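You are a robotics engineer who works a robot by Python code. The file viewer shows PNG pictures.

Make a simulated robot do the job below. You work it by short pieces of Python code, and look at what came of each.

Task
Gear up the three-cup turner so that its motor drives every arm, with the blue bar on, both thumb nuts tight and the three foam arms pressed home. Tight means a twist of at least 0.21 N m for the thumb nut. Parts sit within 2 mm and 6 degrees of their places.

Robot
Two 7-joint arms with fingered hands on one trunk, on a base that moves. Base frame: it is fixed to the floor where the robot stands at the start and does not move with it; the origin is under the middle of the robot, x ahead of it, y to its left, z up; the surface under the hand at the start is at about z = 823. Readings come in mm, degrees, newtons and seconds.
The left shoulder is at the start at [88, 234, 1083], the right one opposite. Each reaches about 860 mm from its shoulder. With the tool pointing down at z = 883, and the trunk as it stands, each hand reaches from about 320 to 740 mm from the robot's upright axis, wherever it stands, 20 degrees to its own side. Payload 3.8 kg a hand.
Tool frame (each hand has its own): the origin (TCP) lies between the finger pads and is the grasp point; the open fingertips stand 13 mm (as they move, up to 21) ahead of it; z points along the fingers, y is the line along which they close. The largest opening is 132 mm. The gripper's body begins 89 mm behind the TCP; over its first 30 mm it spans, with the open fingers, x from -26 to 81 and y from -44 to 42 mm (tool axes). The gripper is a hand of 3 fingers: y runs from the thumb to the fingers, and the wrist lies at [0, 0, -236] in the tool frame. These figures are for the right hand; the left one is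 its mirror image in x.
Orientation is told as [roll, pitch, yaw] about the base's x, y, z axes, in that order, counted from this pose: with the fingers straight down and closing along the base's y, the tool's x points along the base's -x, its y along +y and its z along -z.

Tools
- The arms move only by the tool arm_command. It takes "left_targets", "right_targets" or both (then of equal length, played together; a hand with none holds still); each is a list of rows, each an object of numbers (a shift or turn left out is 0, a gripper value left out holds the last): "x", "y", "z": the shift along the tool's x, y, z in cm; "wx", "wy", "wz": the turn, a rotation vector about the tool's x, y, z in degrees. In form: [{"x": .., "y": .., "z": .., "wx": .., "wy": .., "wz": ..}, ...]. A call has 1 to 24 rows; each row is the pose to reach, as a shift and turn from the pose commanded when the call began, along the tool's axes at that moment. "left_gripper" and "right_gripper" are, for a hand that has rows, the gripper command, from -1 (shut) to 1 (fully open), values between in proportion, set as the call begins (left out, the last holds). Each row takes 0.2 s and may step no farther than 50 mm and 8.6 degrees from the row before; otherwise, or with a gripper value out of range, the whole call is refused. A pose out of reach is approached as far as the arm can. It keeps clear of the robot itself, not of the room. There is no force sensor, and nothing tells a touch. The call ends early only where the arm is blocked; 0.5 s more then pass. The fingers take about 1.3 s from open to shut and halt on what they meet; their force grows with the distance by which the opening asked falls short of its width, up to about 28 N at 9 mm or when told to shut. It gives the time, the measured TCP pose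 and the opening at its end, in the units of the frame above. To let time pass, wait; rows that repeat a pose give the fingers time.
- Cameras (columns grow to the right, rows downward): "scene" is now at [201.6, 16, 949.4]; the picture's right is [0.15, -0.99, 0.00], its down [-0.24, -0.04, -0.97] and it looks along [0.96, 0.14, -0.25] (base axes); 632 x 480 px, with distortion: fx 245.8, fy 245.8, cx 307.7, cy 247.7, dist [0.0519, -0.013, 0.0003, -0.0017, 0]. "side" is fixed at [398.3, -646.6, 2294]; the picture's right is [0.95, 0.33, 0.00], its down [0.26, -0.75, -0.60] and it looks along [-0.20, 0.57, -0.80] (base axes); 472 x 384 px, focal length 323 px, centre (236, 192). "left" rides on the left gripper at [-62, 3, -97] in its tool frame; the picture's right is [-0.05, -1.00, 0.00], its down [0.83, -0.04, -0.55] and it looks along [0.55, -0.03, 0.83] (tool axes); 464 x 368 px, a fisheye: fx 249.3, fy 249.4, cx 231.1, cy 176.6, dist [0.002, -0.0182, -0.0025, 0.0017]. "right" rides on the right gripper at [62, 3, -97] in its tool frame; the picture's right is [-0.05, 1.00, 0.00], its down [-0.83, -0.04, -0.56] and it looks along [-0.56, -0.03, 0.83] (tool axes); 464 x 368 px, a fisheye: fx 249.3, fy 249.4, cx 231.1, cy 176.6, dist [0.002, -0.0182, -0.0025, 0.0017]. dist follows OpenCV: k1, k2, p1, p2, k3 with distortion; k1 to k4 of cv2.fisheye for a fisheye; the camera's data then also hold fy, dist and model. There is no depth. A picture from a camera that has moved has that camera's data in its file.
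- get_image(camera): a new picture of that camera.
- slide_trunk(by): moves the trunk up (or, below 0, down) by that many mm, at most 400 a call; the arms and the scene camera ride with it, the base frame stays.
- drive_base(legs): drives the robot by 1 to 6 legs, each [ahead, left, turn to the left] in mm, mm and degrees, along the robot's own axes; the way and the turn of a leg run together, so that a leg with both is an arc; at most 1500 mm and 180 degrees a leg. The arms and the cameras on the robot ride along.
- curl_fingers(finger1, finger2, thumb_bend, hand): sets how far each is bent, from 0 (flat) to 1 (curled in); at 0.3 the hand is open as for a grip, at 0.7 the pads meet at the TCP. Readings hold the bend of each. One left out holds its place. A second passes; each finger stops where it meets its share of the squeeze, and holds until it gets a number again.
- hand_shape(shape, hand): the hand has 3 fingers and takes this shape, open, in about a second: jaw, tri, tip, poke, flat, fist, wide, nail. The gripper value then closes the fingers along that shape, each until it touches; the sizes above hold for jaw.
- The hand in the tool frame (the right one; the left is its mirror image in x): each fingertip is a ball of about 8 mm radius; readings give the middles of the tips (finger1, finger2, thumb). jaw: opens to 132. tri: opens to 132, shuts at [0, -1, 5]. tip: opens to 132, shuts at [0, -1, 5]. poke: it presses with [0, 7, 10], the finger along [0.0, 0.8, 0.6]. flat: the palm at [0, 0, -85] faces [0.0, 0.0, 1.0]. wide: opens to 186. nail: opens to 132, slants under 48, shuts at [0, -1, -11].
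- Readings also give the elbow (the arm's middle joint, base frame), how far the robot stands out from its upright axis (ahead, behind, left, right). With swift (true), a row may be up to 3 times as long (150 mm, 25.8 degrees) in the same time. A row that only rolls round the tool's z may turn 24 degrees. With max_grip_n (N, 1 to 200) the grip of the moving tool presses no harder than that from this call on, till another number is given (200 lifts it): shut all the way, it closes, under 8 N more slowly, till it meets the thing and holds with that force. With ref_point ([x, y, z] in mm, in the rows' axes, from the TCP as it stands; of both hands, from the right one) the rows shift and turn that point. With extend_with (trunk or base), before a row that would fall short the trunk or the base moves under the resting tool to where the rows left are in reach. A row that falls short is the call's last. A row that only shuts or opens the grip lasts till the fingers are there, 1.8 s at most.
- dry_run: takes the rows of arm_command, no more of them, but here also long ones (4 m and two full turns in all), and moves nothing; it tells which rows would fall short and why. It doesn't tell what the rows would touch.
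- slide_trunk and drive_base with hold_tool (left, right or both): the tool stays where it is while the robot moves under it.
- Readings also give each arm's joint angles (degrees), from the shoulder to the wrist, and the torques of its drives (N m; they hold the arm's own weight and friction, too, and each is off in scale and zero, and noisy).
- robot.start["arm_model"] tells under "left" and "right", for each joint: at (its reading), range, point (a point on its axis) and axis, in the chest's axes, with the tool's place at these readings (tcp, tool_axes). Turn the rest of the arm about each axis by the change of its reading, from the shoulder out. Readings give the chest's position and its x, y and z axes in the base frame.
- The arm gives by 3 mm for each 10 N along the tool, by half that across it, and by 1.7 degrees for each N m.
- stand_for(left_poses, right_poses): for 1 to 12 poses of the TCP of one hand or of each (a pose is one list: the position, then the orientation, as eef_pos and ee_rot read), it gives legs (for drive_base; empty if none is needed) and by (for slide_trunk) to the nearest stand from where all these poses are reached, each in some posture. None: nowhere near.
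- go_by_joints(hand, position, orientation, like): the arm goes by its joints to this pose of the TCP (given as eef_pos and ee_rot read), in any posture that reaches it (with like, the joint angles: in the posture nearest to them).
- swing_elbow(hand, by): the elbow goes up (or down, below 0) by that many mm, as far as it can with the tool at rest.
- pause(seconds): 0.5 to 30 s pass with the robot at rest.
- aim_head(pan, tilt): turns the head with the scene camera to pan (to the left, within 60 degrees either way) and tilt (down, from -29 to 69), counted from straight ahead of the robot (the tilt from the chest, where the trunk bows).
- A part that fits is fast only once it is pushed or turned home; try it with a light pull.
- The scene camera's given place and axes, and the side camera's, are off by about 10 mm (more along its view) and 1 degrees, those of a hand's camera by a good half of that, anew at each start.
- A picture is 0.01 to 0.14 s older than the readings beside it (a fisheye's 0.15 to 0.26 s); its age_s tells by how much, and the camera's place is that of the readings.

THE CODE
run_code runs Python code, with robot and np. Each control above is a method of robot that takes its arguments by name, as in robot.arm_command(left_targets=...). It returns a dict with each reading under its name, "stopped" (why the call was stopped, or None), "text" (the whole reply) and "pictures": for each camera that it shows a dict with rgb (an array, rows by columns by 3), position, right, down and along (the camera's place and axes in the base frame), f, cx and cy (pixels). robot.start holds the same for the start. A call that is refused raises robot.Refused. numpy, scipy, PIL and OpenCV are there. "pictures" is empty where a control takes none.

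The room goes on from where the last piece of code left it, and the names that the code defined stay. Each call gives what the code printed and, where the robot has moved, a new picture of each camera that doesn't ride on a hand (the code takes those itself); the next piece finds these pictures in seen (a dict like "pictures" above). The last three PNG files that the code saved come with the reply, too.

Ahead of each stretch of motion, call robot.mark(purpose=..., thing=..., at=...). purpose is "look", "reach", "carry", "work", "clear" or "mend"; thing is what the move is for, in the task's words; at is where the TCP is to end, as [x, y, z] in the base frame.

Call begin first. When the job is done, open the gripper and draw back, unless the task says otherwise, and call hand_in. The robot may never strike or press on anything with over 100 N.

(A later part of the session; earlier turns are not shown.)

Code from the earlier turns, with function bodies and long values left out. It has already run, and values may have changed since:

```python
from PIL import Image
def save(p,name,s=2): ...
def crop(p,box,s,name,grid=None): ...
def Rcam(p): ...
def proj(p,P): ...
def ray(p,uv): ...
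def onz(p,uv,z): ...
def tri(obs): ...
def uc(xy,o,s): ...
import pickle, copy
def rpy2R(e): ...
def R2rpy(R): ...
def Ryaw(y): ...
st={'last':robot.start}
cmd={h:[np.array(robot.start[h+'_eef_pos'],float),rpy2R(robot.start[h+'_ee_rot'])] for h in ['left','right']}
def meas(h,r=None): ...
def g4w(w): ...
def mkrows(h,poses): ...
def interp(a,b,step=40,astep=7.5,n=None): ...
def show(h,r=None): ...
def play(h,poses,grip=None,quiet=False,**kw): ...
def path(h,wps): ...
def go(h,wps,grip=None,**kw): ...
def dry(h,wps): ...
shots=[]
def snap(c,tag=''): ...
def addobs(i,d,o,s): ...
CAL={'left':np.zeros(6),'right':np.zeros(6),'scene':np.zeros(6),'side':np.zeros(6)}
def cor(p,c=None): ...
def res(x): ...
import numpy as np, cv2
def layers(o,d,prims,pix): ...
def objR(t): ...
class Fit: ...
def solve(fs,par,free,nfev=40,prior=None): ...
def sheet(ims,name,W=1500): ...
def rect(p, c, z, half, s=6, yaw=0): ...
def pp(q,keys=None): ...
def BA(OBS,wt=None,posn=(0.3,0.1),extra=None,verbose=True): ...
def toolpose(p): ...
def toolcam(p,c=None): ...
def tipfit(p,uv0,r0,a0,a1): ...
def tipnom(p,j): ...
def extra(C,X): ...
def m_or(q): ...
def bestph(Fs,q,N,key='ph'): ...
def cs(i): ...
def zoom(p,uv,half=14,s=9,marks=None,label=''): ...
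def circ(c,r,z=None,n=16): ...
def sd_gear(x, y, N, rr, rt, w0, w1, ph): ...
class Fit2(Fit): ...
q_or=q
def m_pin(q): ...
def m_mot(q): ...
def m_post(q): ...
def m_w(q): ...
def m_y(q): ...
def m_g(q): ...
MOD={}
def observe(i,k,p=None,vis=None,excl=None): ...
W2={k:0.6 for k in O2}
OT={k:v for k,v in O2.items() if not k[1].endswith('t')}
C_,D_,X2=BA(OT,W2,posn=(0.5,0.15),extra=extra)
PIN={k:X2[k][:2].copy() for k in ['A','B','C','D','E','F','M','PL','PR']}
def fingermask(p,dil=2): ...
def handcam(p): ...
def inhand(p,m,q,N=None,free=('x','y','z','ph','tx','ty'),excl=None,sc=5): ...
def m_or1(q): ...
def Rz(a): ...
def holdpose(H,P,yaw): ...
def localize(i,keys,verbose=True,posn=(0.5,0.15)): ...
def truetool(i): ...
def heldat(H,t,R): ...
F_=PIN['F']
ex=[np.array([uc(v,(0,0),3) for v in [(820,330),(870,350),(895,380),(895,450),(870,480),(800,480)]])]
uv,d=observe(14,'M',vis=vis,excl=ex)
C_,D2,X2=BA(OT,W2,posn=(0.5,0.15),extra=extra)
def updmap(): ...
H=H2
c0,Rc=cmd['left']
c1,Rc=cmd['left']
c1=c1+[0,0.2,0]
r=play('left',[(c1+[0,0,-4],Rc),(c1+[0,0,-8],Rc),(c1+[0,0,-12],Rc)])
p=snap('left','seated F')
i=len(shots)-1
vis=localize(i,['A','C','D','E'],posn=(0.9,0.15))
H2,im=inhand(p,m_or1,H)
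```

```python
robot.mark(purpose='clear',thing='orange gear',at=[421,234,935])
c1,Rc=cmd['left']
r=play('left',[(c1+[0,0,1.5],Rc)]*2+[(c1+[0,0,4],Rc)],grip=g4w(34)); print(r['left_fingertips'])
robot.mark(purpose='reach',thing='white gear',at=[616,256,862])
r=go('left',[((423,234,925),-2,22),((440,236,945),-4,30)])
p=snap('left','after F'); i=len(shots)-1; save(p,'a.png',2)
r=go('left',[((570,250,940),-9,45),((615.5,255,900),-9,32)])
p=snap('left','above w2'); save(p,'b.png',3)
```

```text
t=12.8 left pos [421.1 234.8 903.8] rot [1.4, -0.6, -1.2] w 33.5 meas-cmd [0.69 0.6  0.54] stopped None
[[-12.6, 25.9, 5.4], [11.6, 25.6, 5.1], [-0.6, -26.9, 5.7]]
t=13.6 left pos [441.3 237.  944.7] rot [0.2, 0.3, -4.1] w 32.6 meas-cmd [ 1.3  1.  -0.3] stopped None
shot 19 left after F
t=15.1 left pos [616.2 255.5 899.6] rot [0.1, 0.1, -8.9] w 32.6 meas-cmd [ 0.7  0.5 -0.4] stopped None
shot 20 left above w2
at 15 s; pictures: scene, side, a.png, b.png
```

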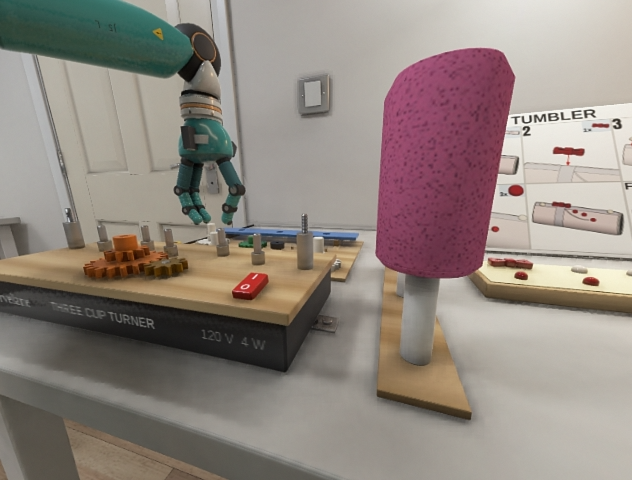

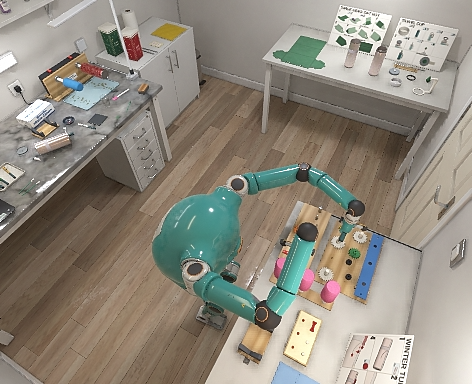

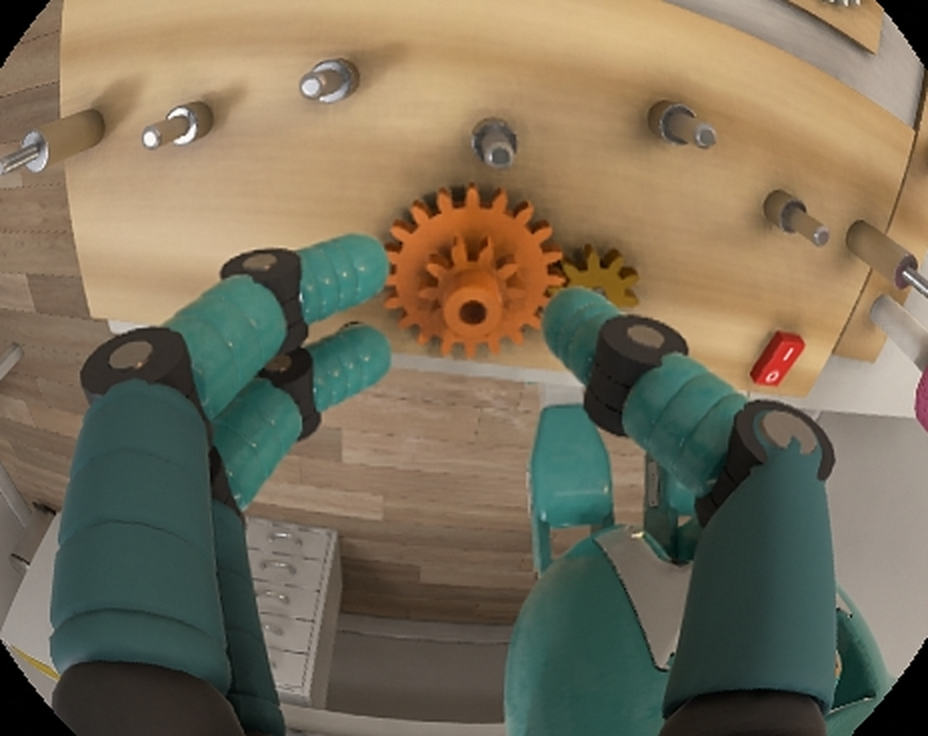

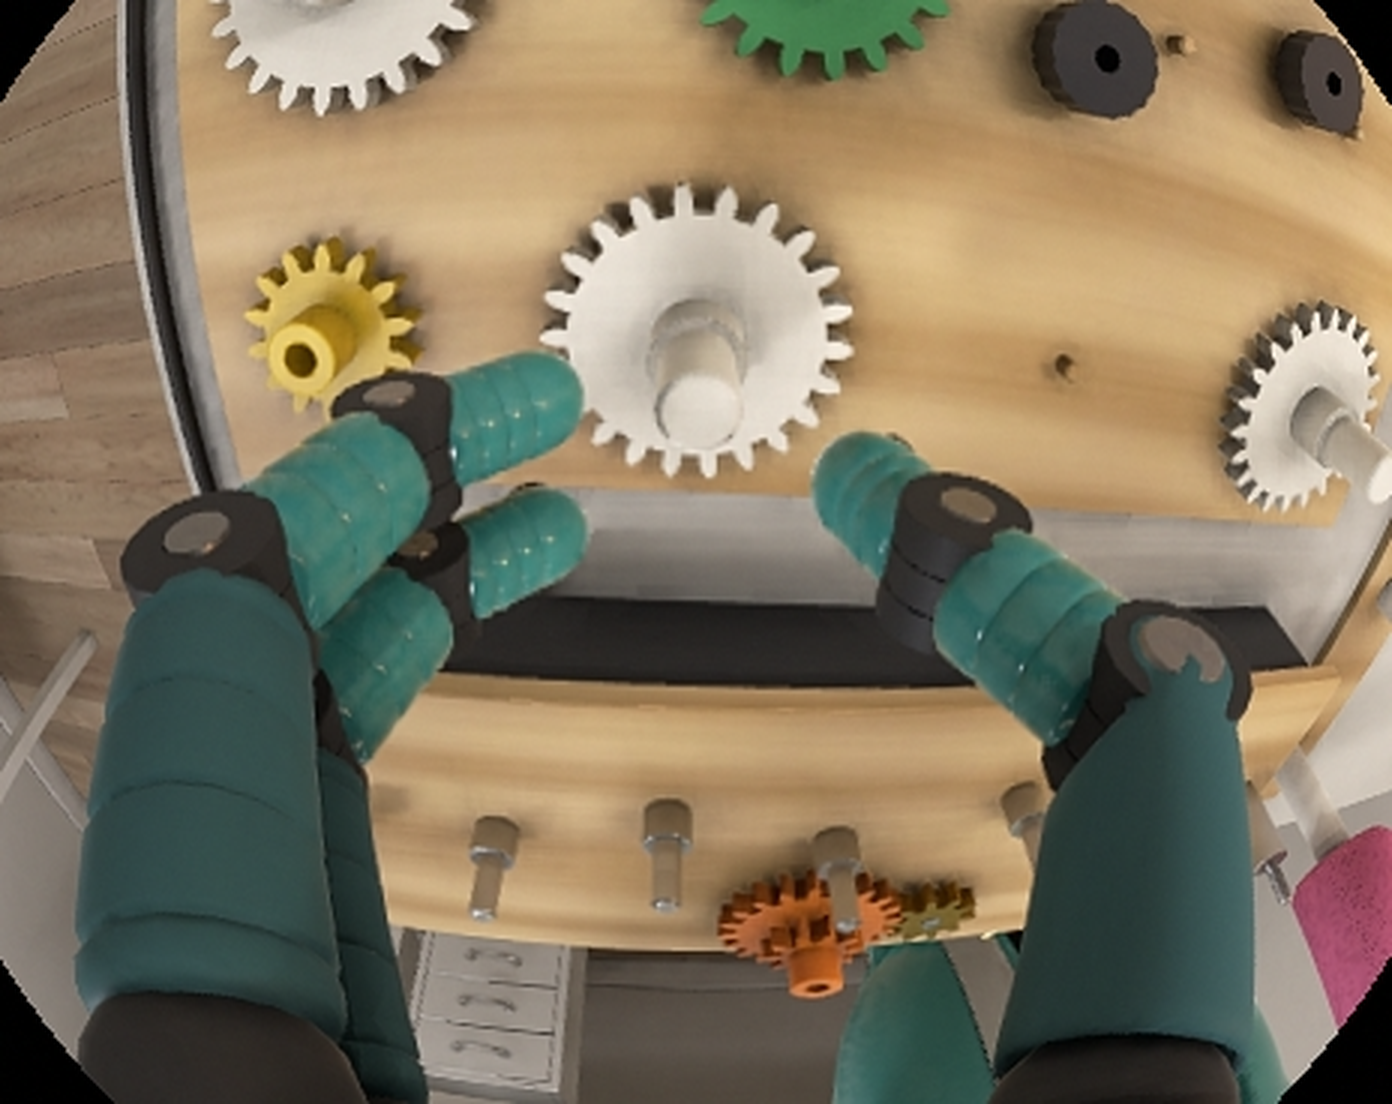

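```python
vis=localize(19,['A','B','C','D','E','PR'],posn=(0.9,0.15))
q={**q_or,'x':420.3,'y':235,'z':869.5,'ph':17.8}; F=Fit2(cs(19),m_or1,q); q=solve(F,q,['x','y','z','ph']); pp(q,['x','y','z','ph','rms']); ims=[F.vis(q,4)]
MOD['gF']=(m_or1,q,14)
def m_w(q): return [('gear',0,8,22,29.55,35.65,1.96,0,q['ph']),('cyl',8,q['h2'],q['rc']),('cyl',q['h2'],q['h3']-1,q['rh']),('cyl',q['h3'],q['h3'],q['rf'])]
qw=dict(MOD['gw2'][1]); qw.update(rf=7,rc=9,rh=8,h2=22,h3=45)
for k in('gw2','gw3'): MOD[k]=(m_w,{**MOD[k][1],'rf':7,'rh':8},10)
vis=localize(20,['gy','gw2','A','B'],posn=(0.9,0.15))
F=Fit2(cs(20),m_w,qw); q=solve(F,qw,['x','y','z','ph','h3','rf']); pp(q,['x','y','z','ph','h3','rf','rms']); ims.append(F.vis(q,6))
t,R=truetool(20); print(t,R2rpy(R),cmd['left'][0])
ims.append(zoom(shots[20],(232,122),34,10)); sheet(ims,'a.png',1800)
```

```text
D [-0.63  0.57  2.76 -0.06  0.03 -0.15] res {'A': [np.float64(0.3), np.float64(-0.1)], 'B': [np.float64(-0.2), np.float64(0.2)], 'C': [np.float64(-0.1), np.float64(0.5)], 'D': [np.float64(0.4), np.float64(-0.3)], 'E': [np.float64(-0.2), np.float64(-0.2)], 'PR': [np.float64(-0.0), np.float64(0.1)]}
{'x': 420.41, 'y': 235.25, 'z': 870.61, 'ph': 17.09, 'rms': 15.93}
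D [-0.61  1.06  0.53 -0.08 -0.08  0.1 ] res {'gy': [np.float64(0.0), np.float64(0.0)], 'gw2': [np.float64(0.1), np.float64(0.0)], 'A': [np.float64(-0.0), np.float64(0.2)], 'B': [np.float64(-0.4), np.float64(-0.2)]}
{'x': 615.64, 'y': 255.74, 'z': 824.03, 'h3': 45.82, 'ph': -0.71, 'rms': 19.46, 'rf': 6.81}
[616.04 255.6  899.62] [ 0.14  0.17 -9.03] [615.5 255.  900. ]
at 15 s; pictures: a.png
```

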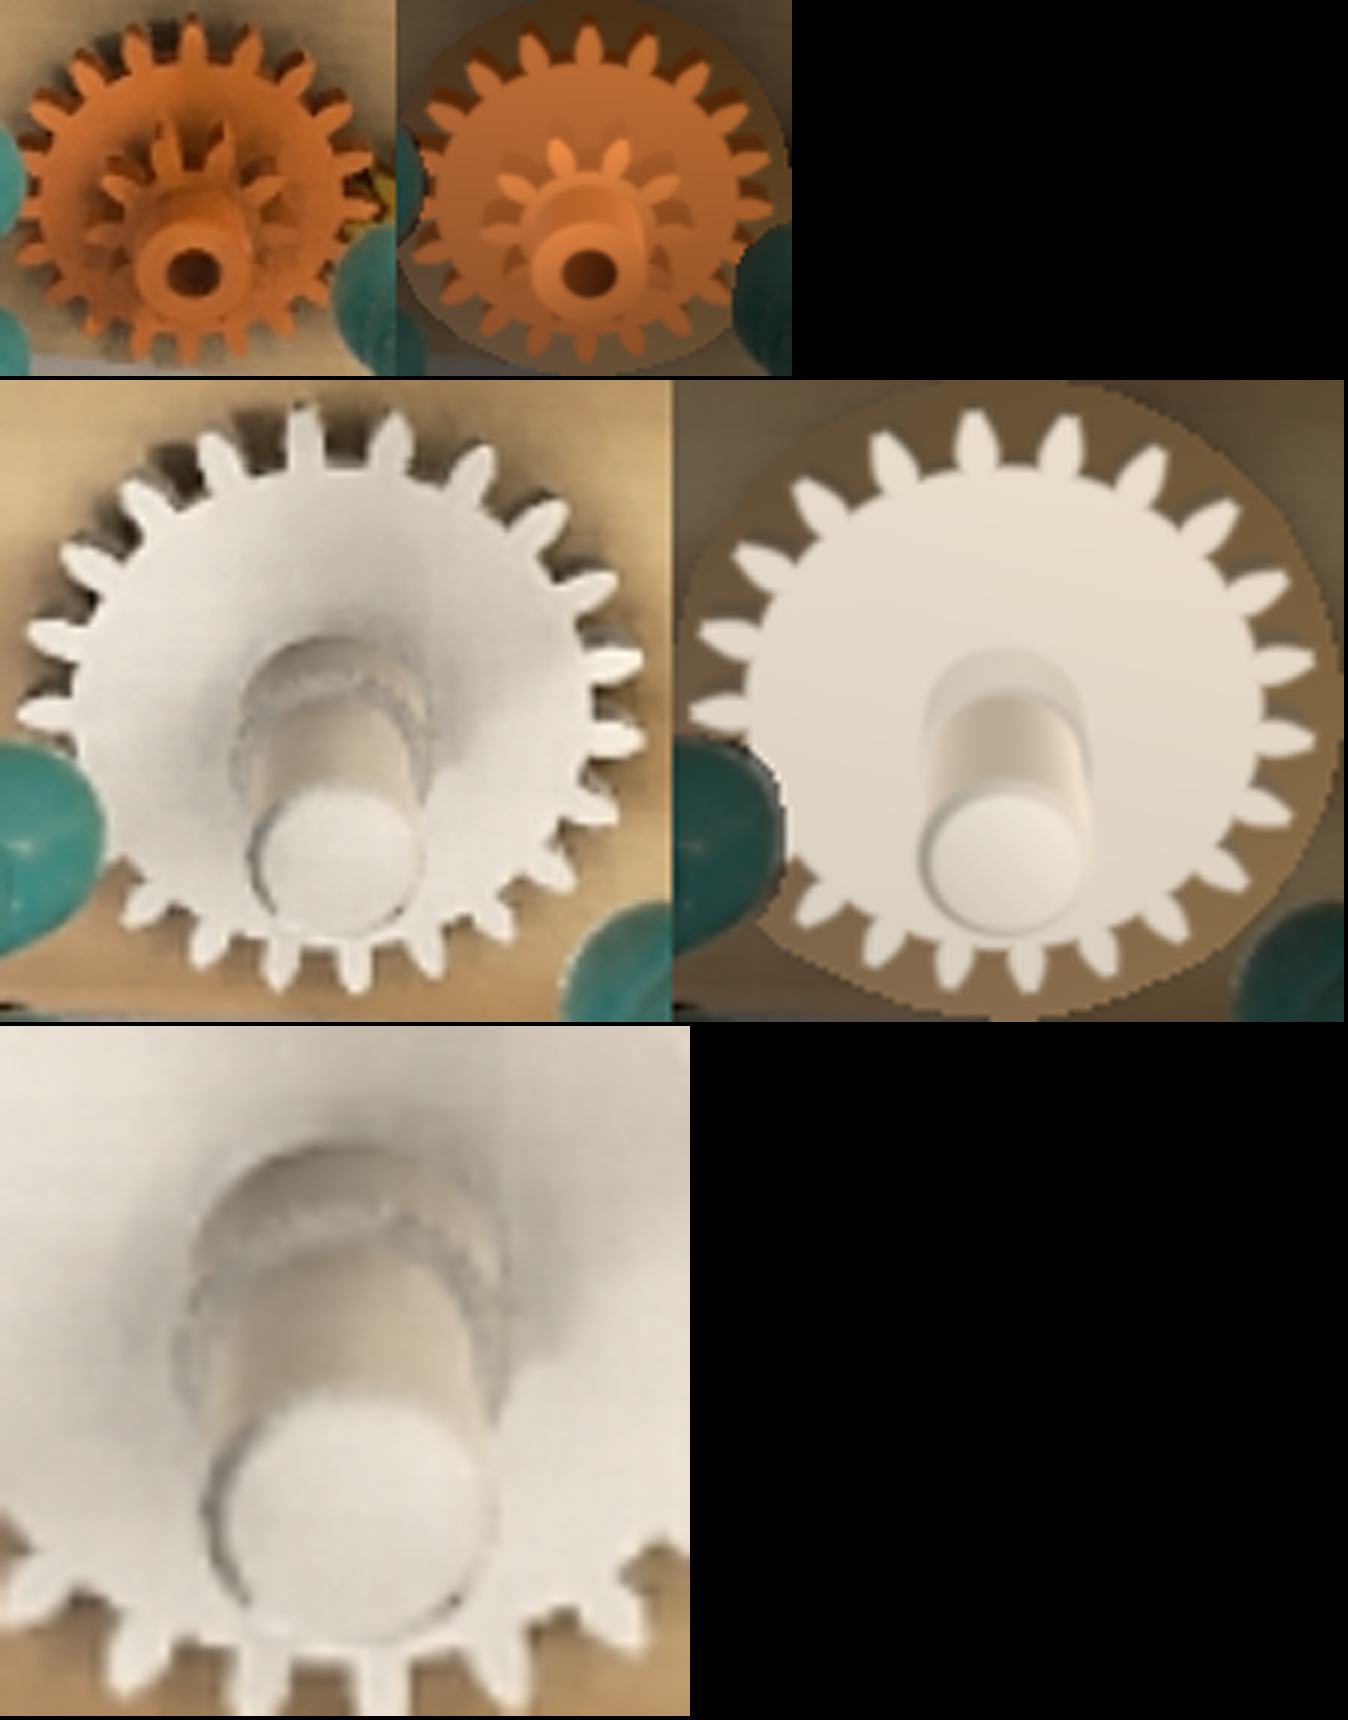

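```python
qw.update(h3=45.8,rf=6.8,rc=10,h2=21.5)
for k in('gw2','gw3'): MOD[k][1].update(h3=45.8,rf=6.8,rc=10,h2=21.5)
def snap(c,tag='',twice=True):
    r=robot.get_image(camera=c)
    if twice and c in('left','right'): r=robot.get_image(camera=c)
    p=r['pictures'][c]; p['cam']=c; p['tag']=tag
    if c in('left','right'):
        rr=st['last']; p['tcp'],p['R']=meas(c,rr); p['tips']=np.array(rr[c+'_fingertips']); p['cmd']=copy.deepcopy(cmd[c])
    shots.append(p); p['i']=len(shots)-1; print('shot',len(shots)-1,c,tag); return p
r=go('left',[((615.7,254.6,874),-9,26),((615.7,254.6,860),-9,14)])
c=cmd['left']
r=play('left',[(c[0],c[1])],grip=-1); print(r['left_fingertips'])
robot.mark(purpose='carry',thing='white gear',at=[468,228,916])
r=go('left',[((615.7,254.6,870),-9,10),((615.7,254.6,900),-9,30),((595,251,945),-8),((525,238,950),-6)]); print(r['left_fingertips'])
p=snap('left','w2 held'); save(p,'a.png',2)
H,im=inhand(p,m_w,{**qw,'x':-1,'y':0,'z':-36,'ph':8.3}); sheet([im],'b.png')
```

```text
t=16.1 left pos [617.  254.2 860.6] rot [0.2, 0.0, -8.8] w 32.6 meas-cmd [ 1.3 -0.4  0.6] stopped None
t=17.6 left pos [617.5 253.8 860.5] rot [0.2, -0.3, -8.7] w 3.8 meas-cmd [ 1.8 -0.8  0.5] stopped None
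[[-12.3, 4.9, 3.6], [12.0, 13.0, 6.2], [-0.6, -11.9, 4.1]]
t=19.3 left pos [525.1 236.6 950.4] rot [0.2, -0.1, -6.2] w 3.9 meas-cmd [ 0.1 -1.4  0.4] stopped None
[[-11.6, -1.9, -0.3], [12.1, 14.7, 6.1], [1.0, -8.1, 3.3]]
shot 21 left w2 held
{'x': -0.55, 'y': 1.31, 'z': -32.84, 'ph': 12.12, 'rms': 22.78, 'tx': -9.3, 'ty': -3.72}
at 19 s; pictures: scene, side, a.png, b.png
```

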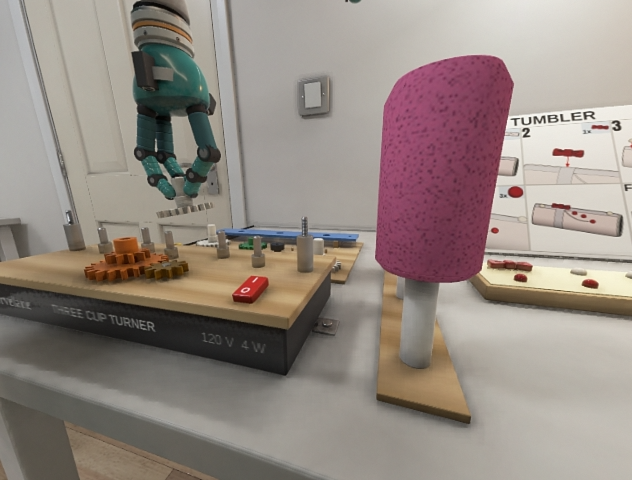

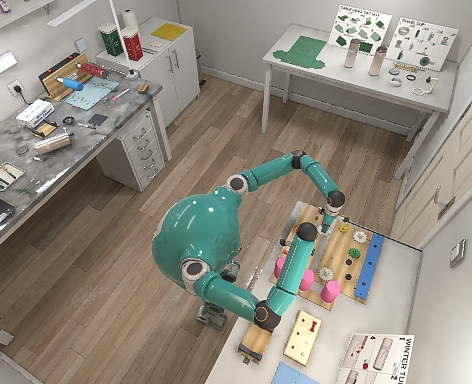

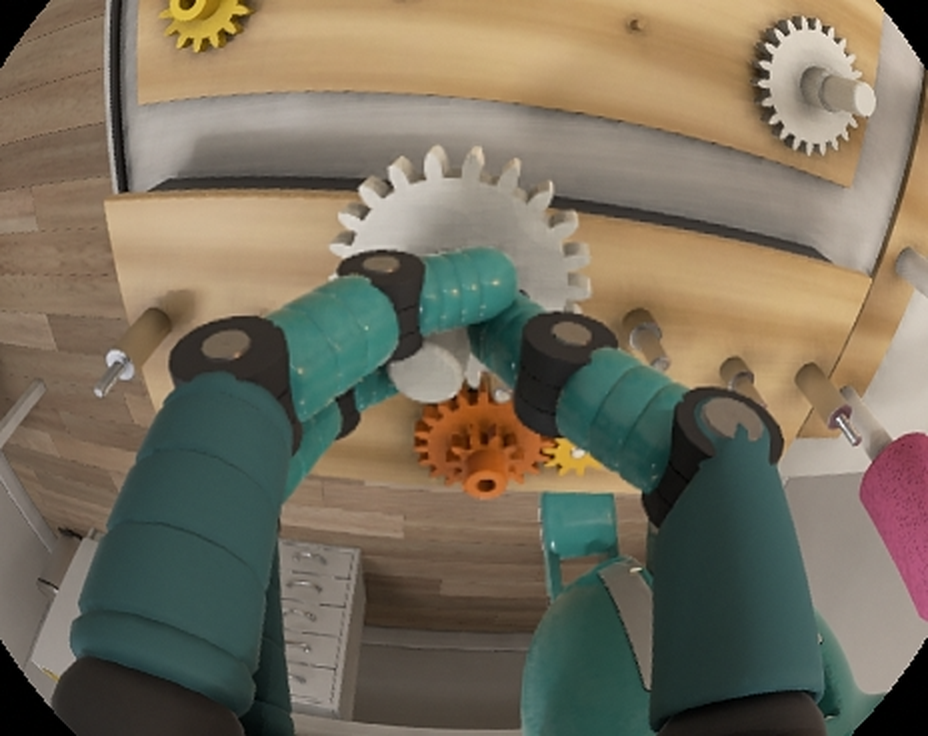

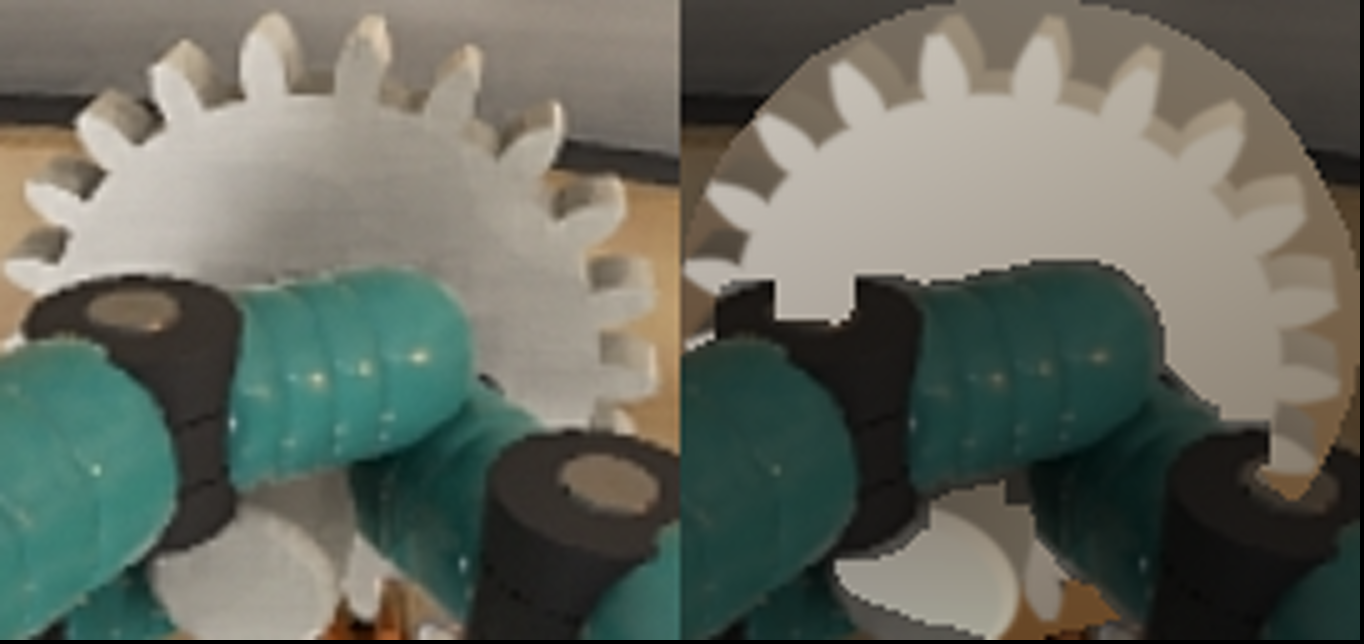

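```python
_fm=fingermask
def fingermask(p,dil=2):
    im=p['rgb'].astype(int); R_,G_,B_=im[...,0],im[...,1],im[...,2]
    teal=((G_-R_>12)&(B_-R_>8)&(G_-B_<30)).astype(np.uint8)
    teal=cv2.morphologyEx(teal,cv2.MORPH_CLOSE,np.ones((5,5),np.uint8))
    dark=((im.max(2)-im.min(2)<16)&(im.max(2)<100)).astype(np.uint8)
    dark=cv2.morphologyEx(dark,cv2.MORPH_OPEN,np.ones((3,3),np.uint8))
    near=cv2.dilate(teal,np.ones((37,37),np.uint8))
    m=cv2.morphologyEx(teal|(dark&near),cv2.MORPH_CLOSE,np.ones((3,3),np.uint8))
    from scipy.ndimage import binary_fill_holes,label
    holes=binary_fill_holes(m)&(m==0); lb,n=label(holes)
    for j in range(1,n+1):
        if (lb==j).sum()<200: m[lb==j]=1
    return cv2.dilate(m,np.ones((2*dil+1,2*dil+1),np.uint8))>0
def overlay(p,m,q,box,s=7):
    Ro=objR((q.get('tx',0),q.get('ty',0))); P=np.array([q['x'],q['y'],q['z']])
    im=np.array(Image.fromarray(p['rgb']).crop(box).resize(((box[2]-box[0])*s,(box[3]-box[1])*s),Image.BICUBIC))
    for pr in m(q):
        a=np.linspace(0,2*np.pi,60 if pr[0]=='cyl' else 1400)
        if pr[0]=='cyl': r=np.full_like(a,pr[3])
        else:
            rs=np.linspace(pr[4],pr[5],40); sd=np.array([sd_gear(x*np.cos(a),x*np.sin(a),*pr[3:]) for x in rs]); r=rs[np.maximum((sd<=1e-6).sum(0)-1,0)]
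        uv=proj(p,P+np.c_[r*np.cos(a),r*np.sin(a),0*a+pr[2]]@Ro.T)
        cv2.polylines(im,[np.round((uv-box[:2]+.5)*s).astype(np.int32)],True,(255,0,0),1,cv2.LINE_AA)
    return im
p=shots[21]
H,im=inhand(p,m_w,H)
sheet([im,overlay(handcam(p),m_w,H,(150,60,310,215))],'a.png')
crop(snap('scene'),(130,150,240,240),9,'b.png')
```

```text
{'x': -0.56, 'y': 1.29, 'z': -33.01, 'ph': 12.15, 'rms': 21.61, 'tx': -9.32, 'ty': -3.83}
shot 22 scene
at 19 s; pictures: a.png, b.png
```

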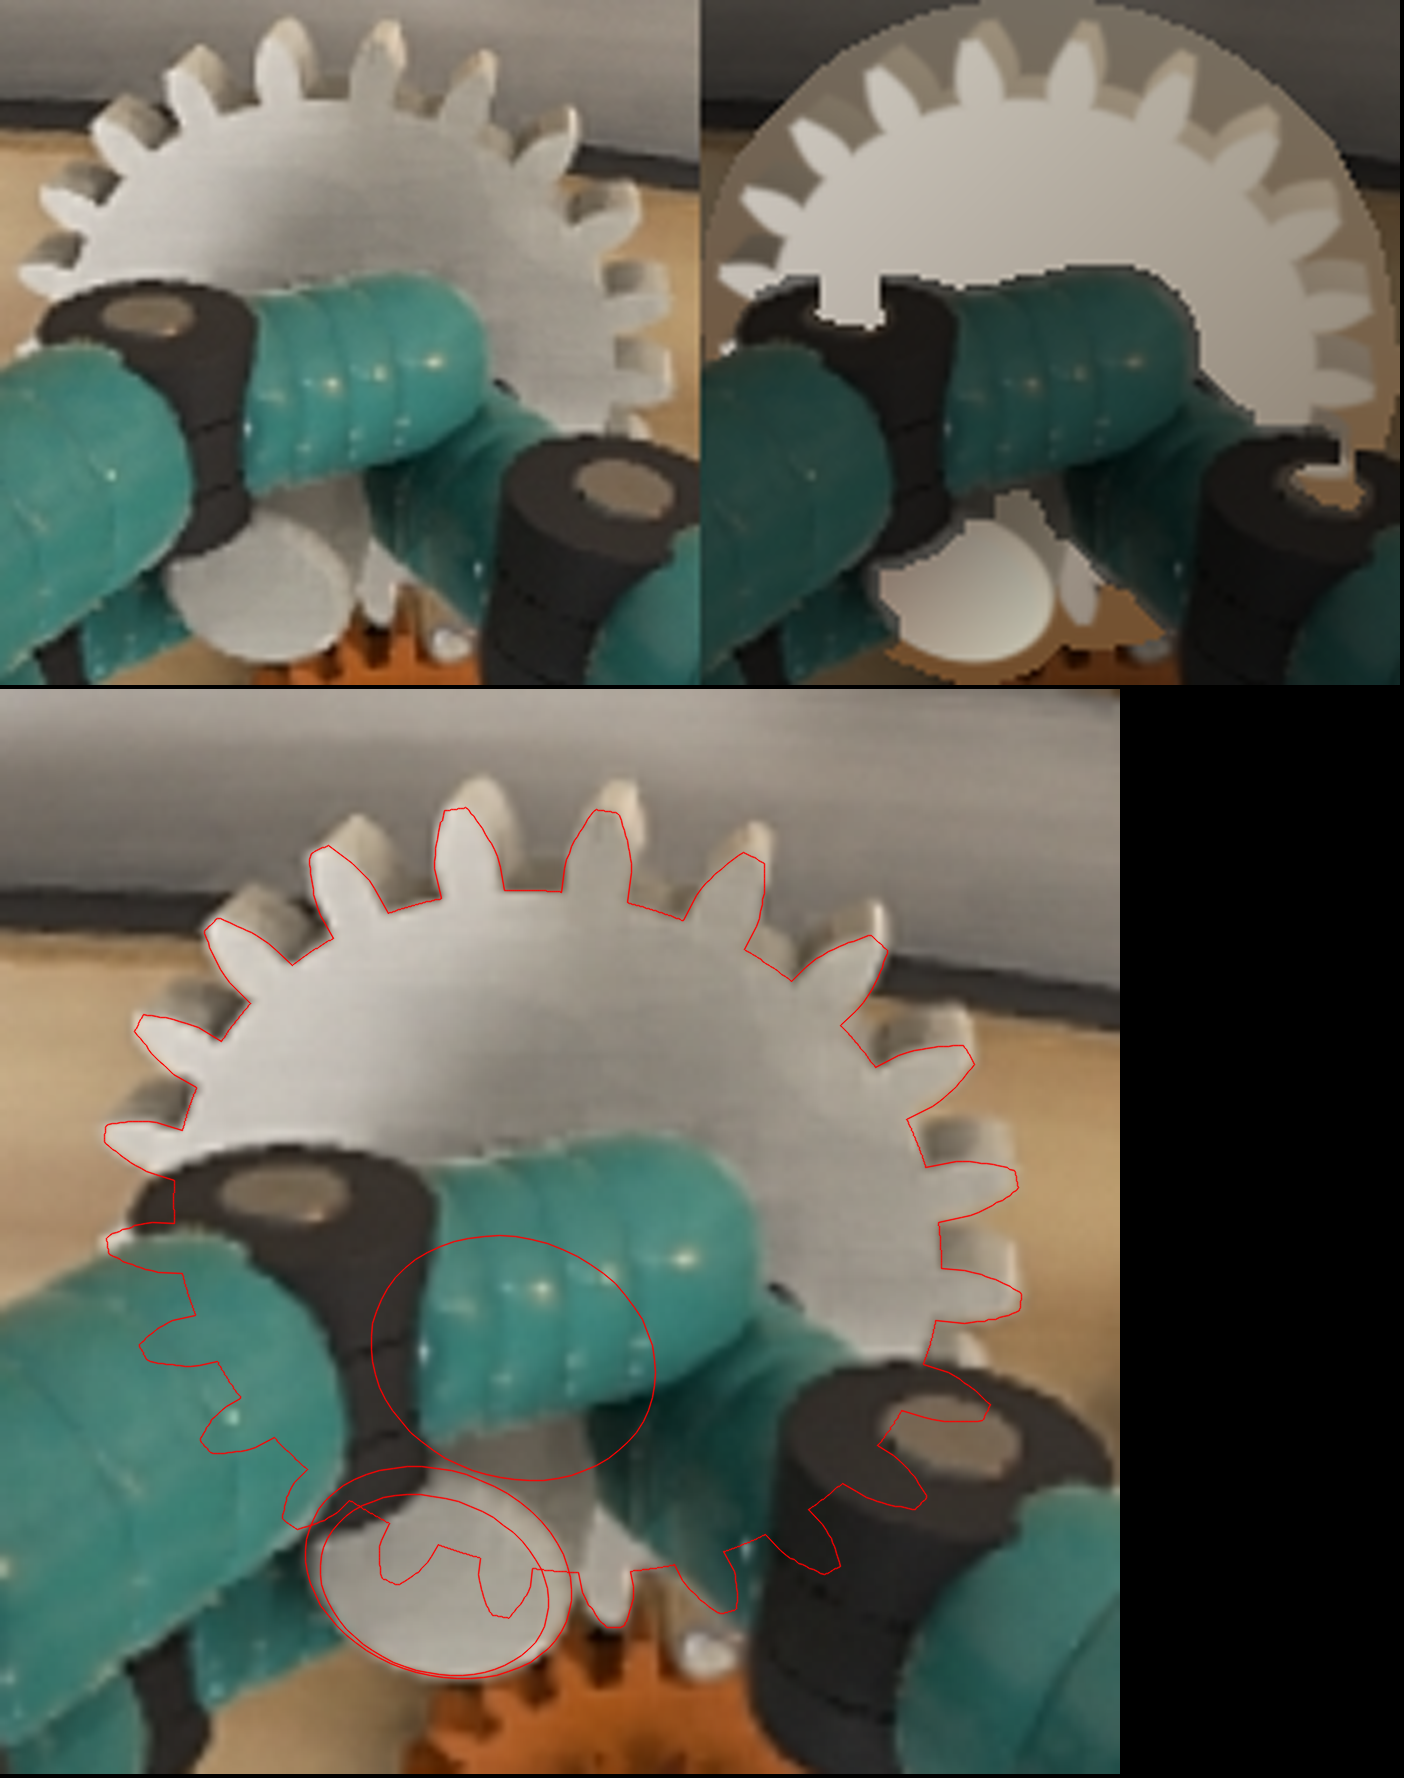

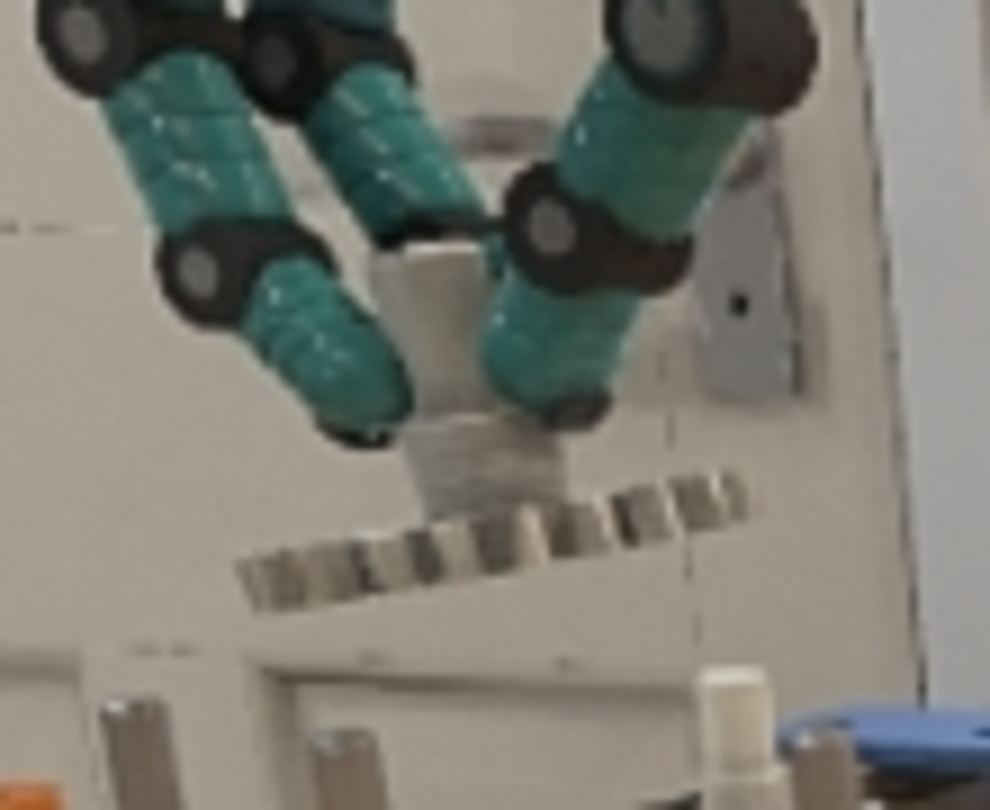

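```python
def meshphase(c1,N1,ph1,c2,N2):
    d=np.degrees(np.arctan2(c2[1]-c1[1],c2[0]-c1[0])); P1=360/N1; a=(ph1-d+P1/2)%P1-P1/2
    return (d+180-a*N1/N2+180/N2)%(360/N2)
def nearyaw(phT,phH,N,near=-9):
    P=360/N; return near+((phT-phH-near+P/2)%P-P/2)
PIN['F']=np.array([420.35,235.05])
phT=meshphase(PIN['F'],10,17.1,PIN['C'],22); yw=nearyaw(phT,H['ph'],22); print(phT,yw)
T=PIN['C']; off=np.array([-0.8,-0.6,0])
a=holdpose(H,[T[0]+6,T[1]+1,916],yw); b=holdpose(H,[*T,904],yw)
r=go('left',[(a[0]+off,a[1],20),(b[0]+off,b[1],8)]); print(r['left_fingertips'])
p=snap('left','over C'); i=p['i']; save(p,'a.png',2)
H2,im=inhand(p,m_w,H)
print(heldat(H2,*toolpose(p)),heldat(H2,*meas('left')),T)
crop(snap('scene'),(100,170,230,290),8,'b.png')
```

```text
3.801189846667743 -8.352972386141872
t=20.8 left pos [469.6 220.5 936.7] rot [9.8, 3.9, -8.0] w 2.6 meas-cmd [0.95 0.42 0.44] stopped None
[[-12.0, -1.8, 0.7], [12.1, 14.7, 6.1], [1.0, -8.1, 3.3]]
shot 23 left over C
{'x': -0.78, 'y': 2.15, 'z': -33.7, 'ph': 12.11, 'rms': 17.49, 'tx': -7.25, 'ty': -3.31}
(array([467.22, 228.31, 903.84]), array([ 2.4 ,  0.71, -8.39])) (array([467.71, 228.7 , 903.99]), array([ 2.54,  0.61, -8.36])) [467.69 227.62]
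shot 24 scene
at 21 s; pictures: scene, side, a.png, b.png
```

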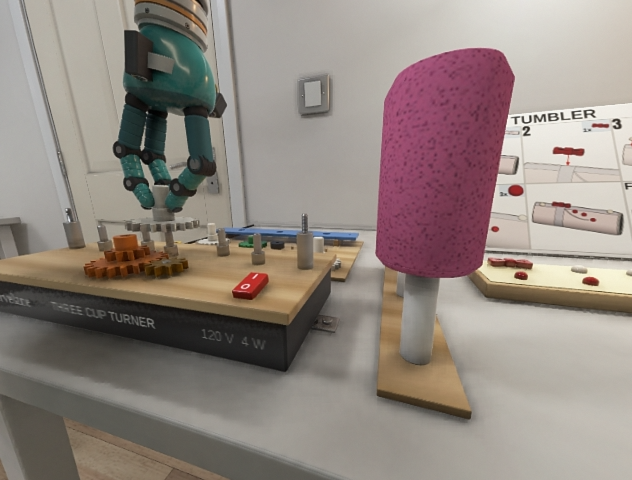

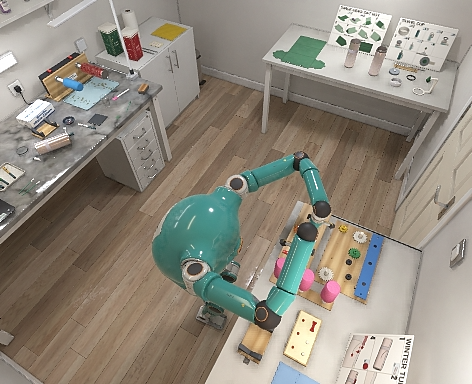

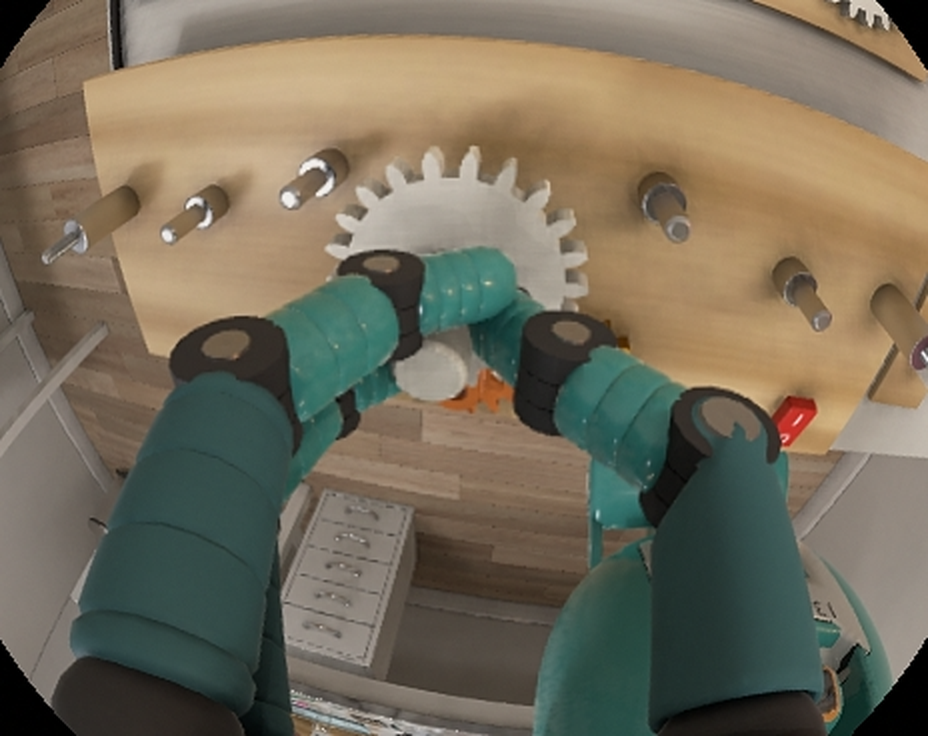

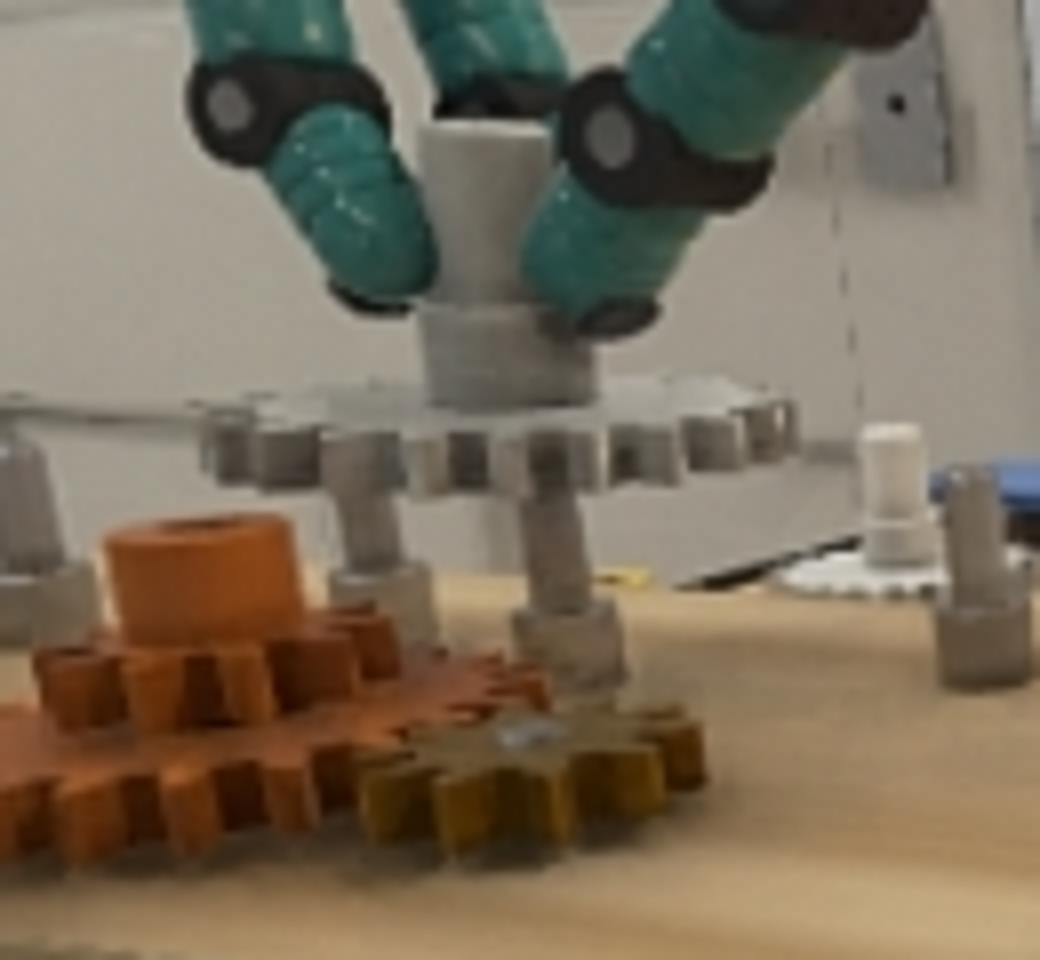

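```python
vis=localize(23,['A','B','D','E','PL'],posn=(0.9,0.15)); print(heldat(H2,*truetool(23)),T)
H=H2
sheet([im,overlay(handcam(shots[23]),m_w,H,(150,60,310,215),5)],'a.png')
```

```text
D [-0.23 -0.37  0.78  0.02 -0.03  0.11] res {'A': [np.float64(0.0), np.float64(0.1)], 'B': [np.float64(-0.1), np.float64(-0.0)], 'D': [np.float64(0.1), np.float64(-0.2)], 'E': [np.float64(-0.2), np.float64(0.2)], 'PL': [np.float64(0.1), np.float64(-0.1)]}
(array([467.12, 228.72, 903.02]), array([ 2.36,  0.71, -8.49])) [467.69 227.62]
at 21 s; pictures: a.png
```

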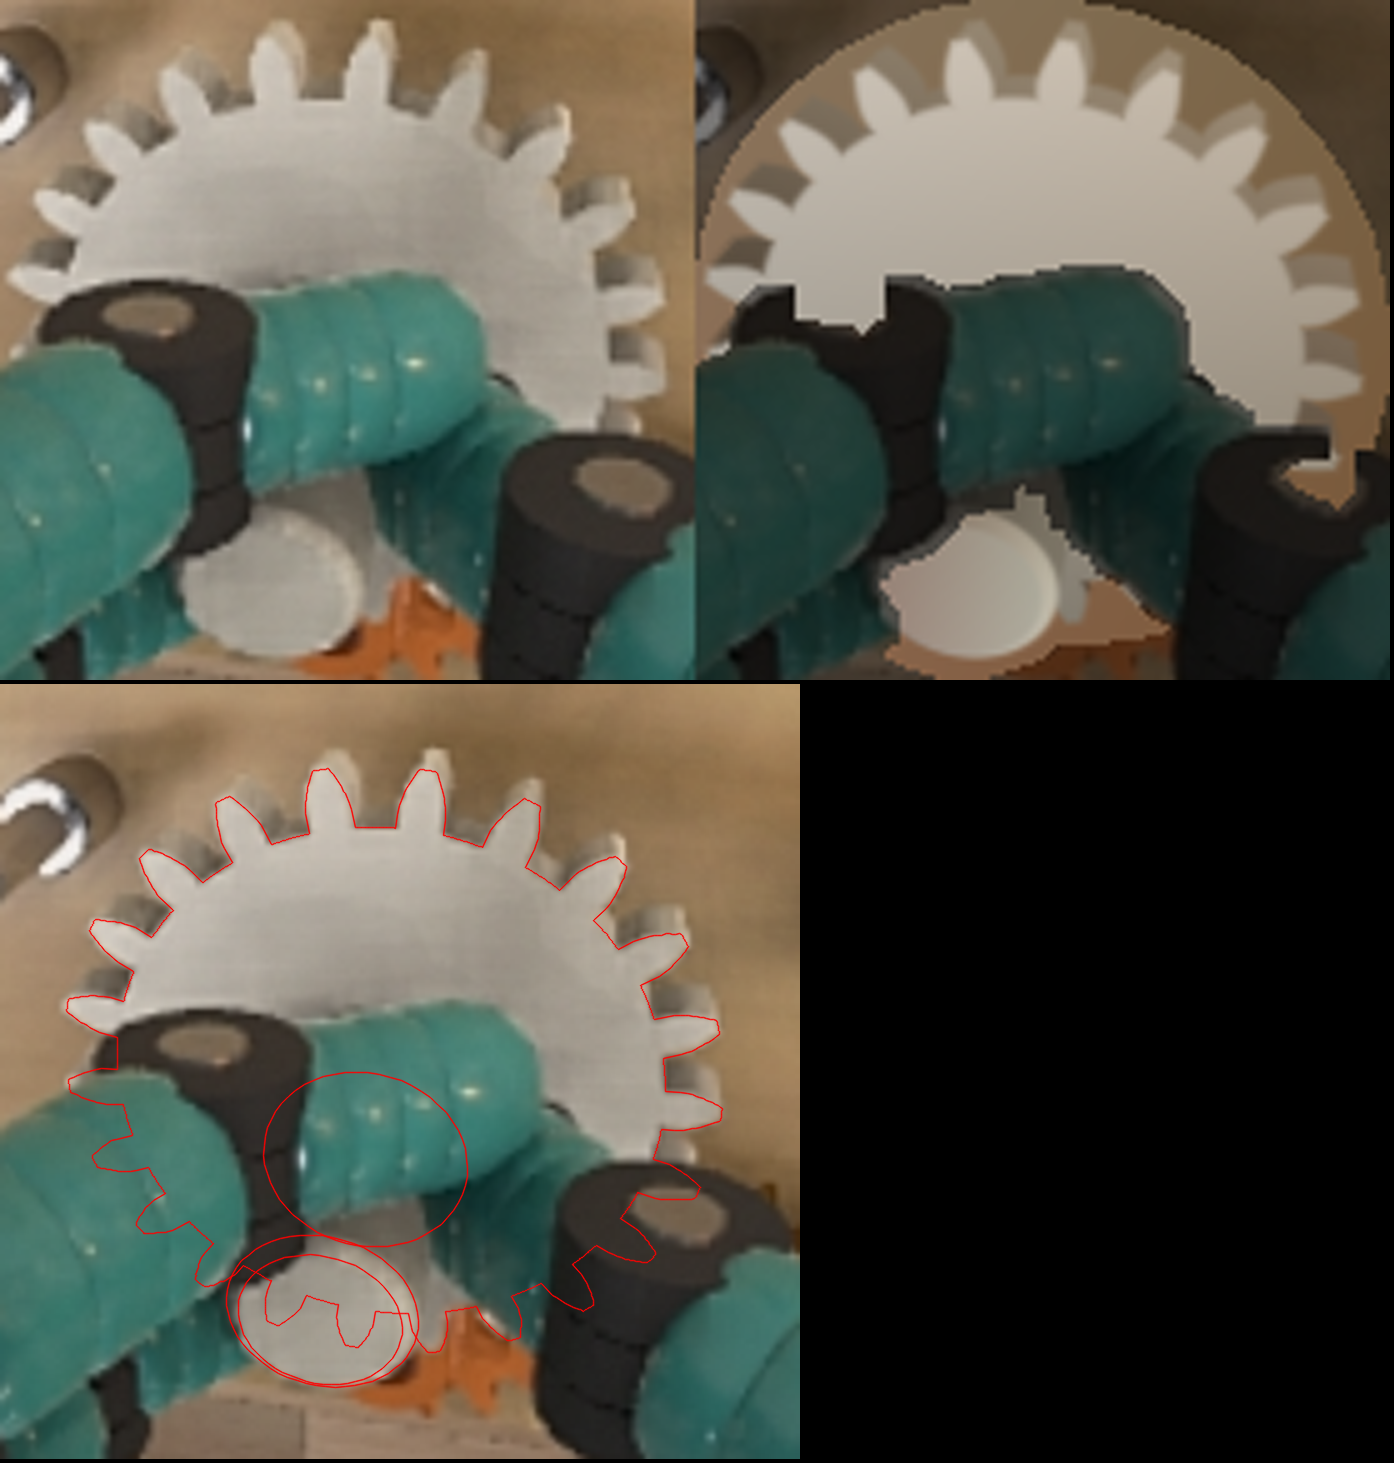

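```python
def servo(H,i,P,yaw):
    p=shots[i]; t,R=truetool(i); td,Rd=holdpose(H,P,yaw); c,Rc=p['cmd']
    return c+(td-t),Rd@R.T@Rc
yw=nearyaw(phT,H['ph'],22)
poses=[servo(H,23,[T[0],T[1]-0.2,z],yw) for z in (902,899,895,891)]
r=play('left',poses); print(r['left_joint torques'],r['left_fingertips'])
p=snap('left','on C'); i=p['i']; save(p,'a.png',2)
H,im=inhand(p,m_w,H); vis=localize(i,['A','B','D','E','PL'],posn=(0.9,0.15)); print(heldat(H,*truetool(i)),T)
crop(snap('scene'),(100,170,230,290),8,'b.png')
```

```text
t=22.0 left pos [469.7 219.6 925.5] rot [7.1, 3.3, -8.3] w 2.7 meas-cmd [ 0.66 -0.58  0.94] stopped None
[13.31, 5.3, 5.56, -1.17, -0.02, 0.07, 0.02] [[-12.0, -1.8, 0.7], [12.1, 14.7, 6.1], [1.0, -8.1, 3.3]]
shot 25 left on C
{'x': -0.65, 'y': 2.18, 'z': -33.65, 'ph': 12.19, 'rms': 23.02, 'tx': -6.99, 'ty': -3.54}
D [ 0.92 -0.26  0.65  0.    0.04  0.09] res {'A': [np.float64(-0.2), np.float64(0.2)], 'B': [np.float64(0.1), np.float64(-0.1)], 'D': [np.float64(0.1), np.float64(-0.2)], 'E': [np.float64(-0.2), np.float64(0.2)], 'PL': [np.float64(0.2), np.float64(-0.1)]}
(array([468.32, 227.44, 891.75]), array([ 0.07, -0.28, -8.49])) [467.69 227.62]
shot 26 scene
at 22 s; pictures: scene, side, a.png, b.png
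```

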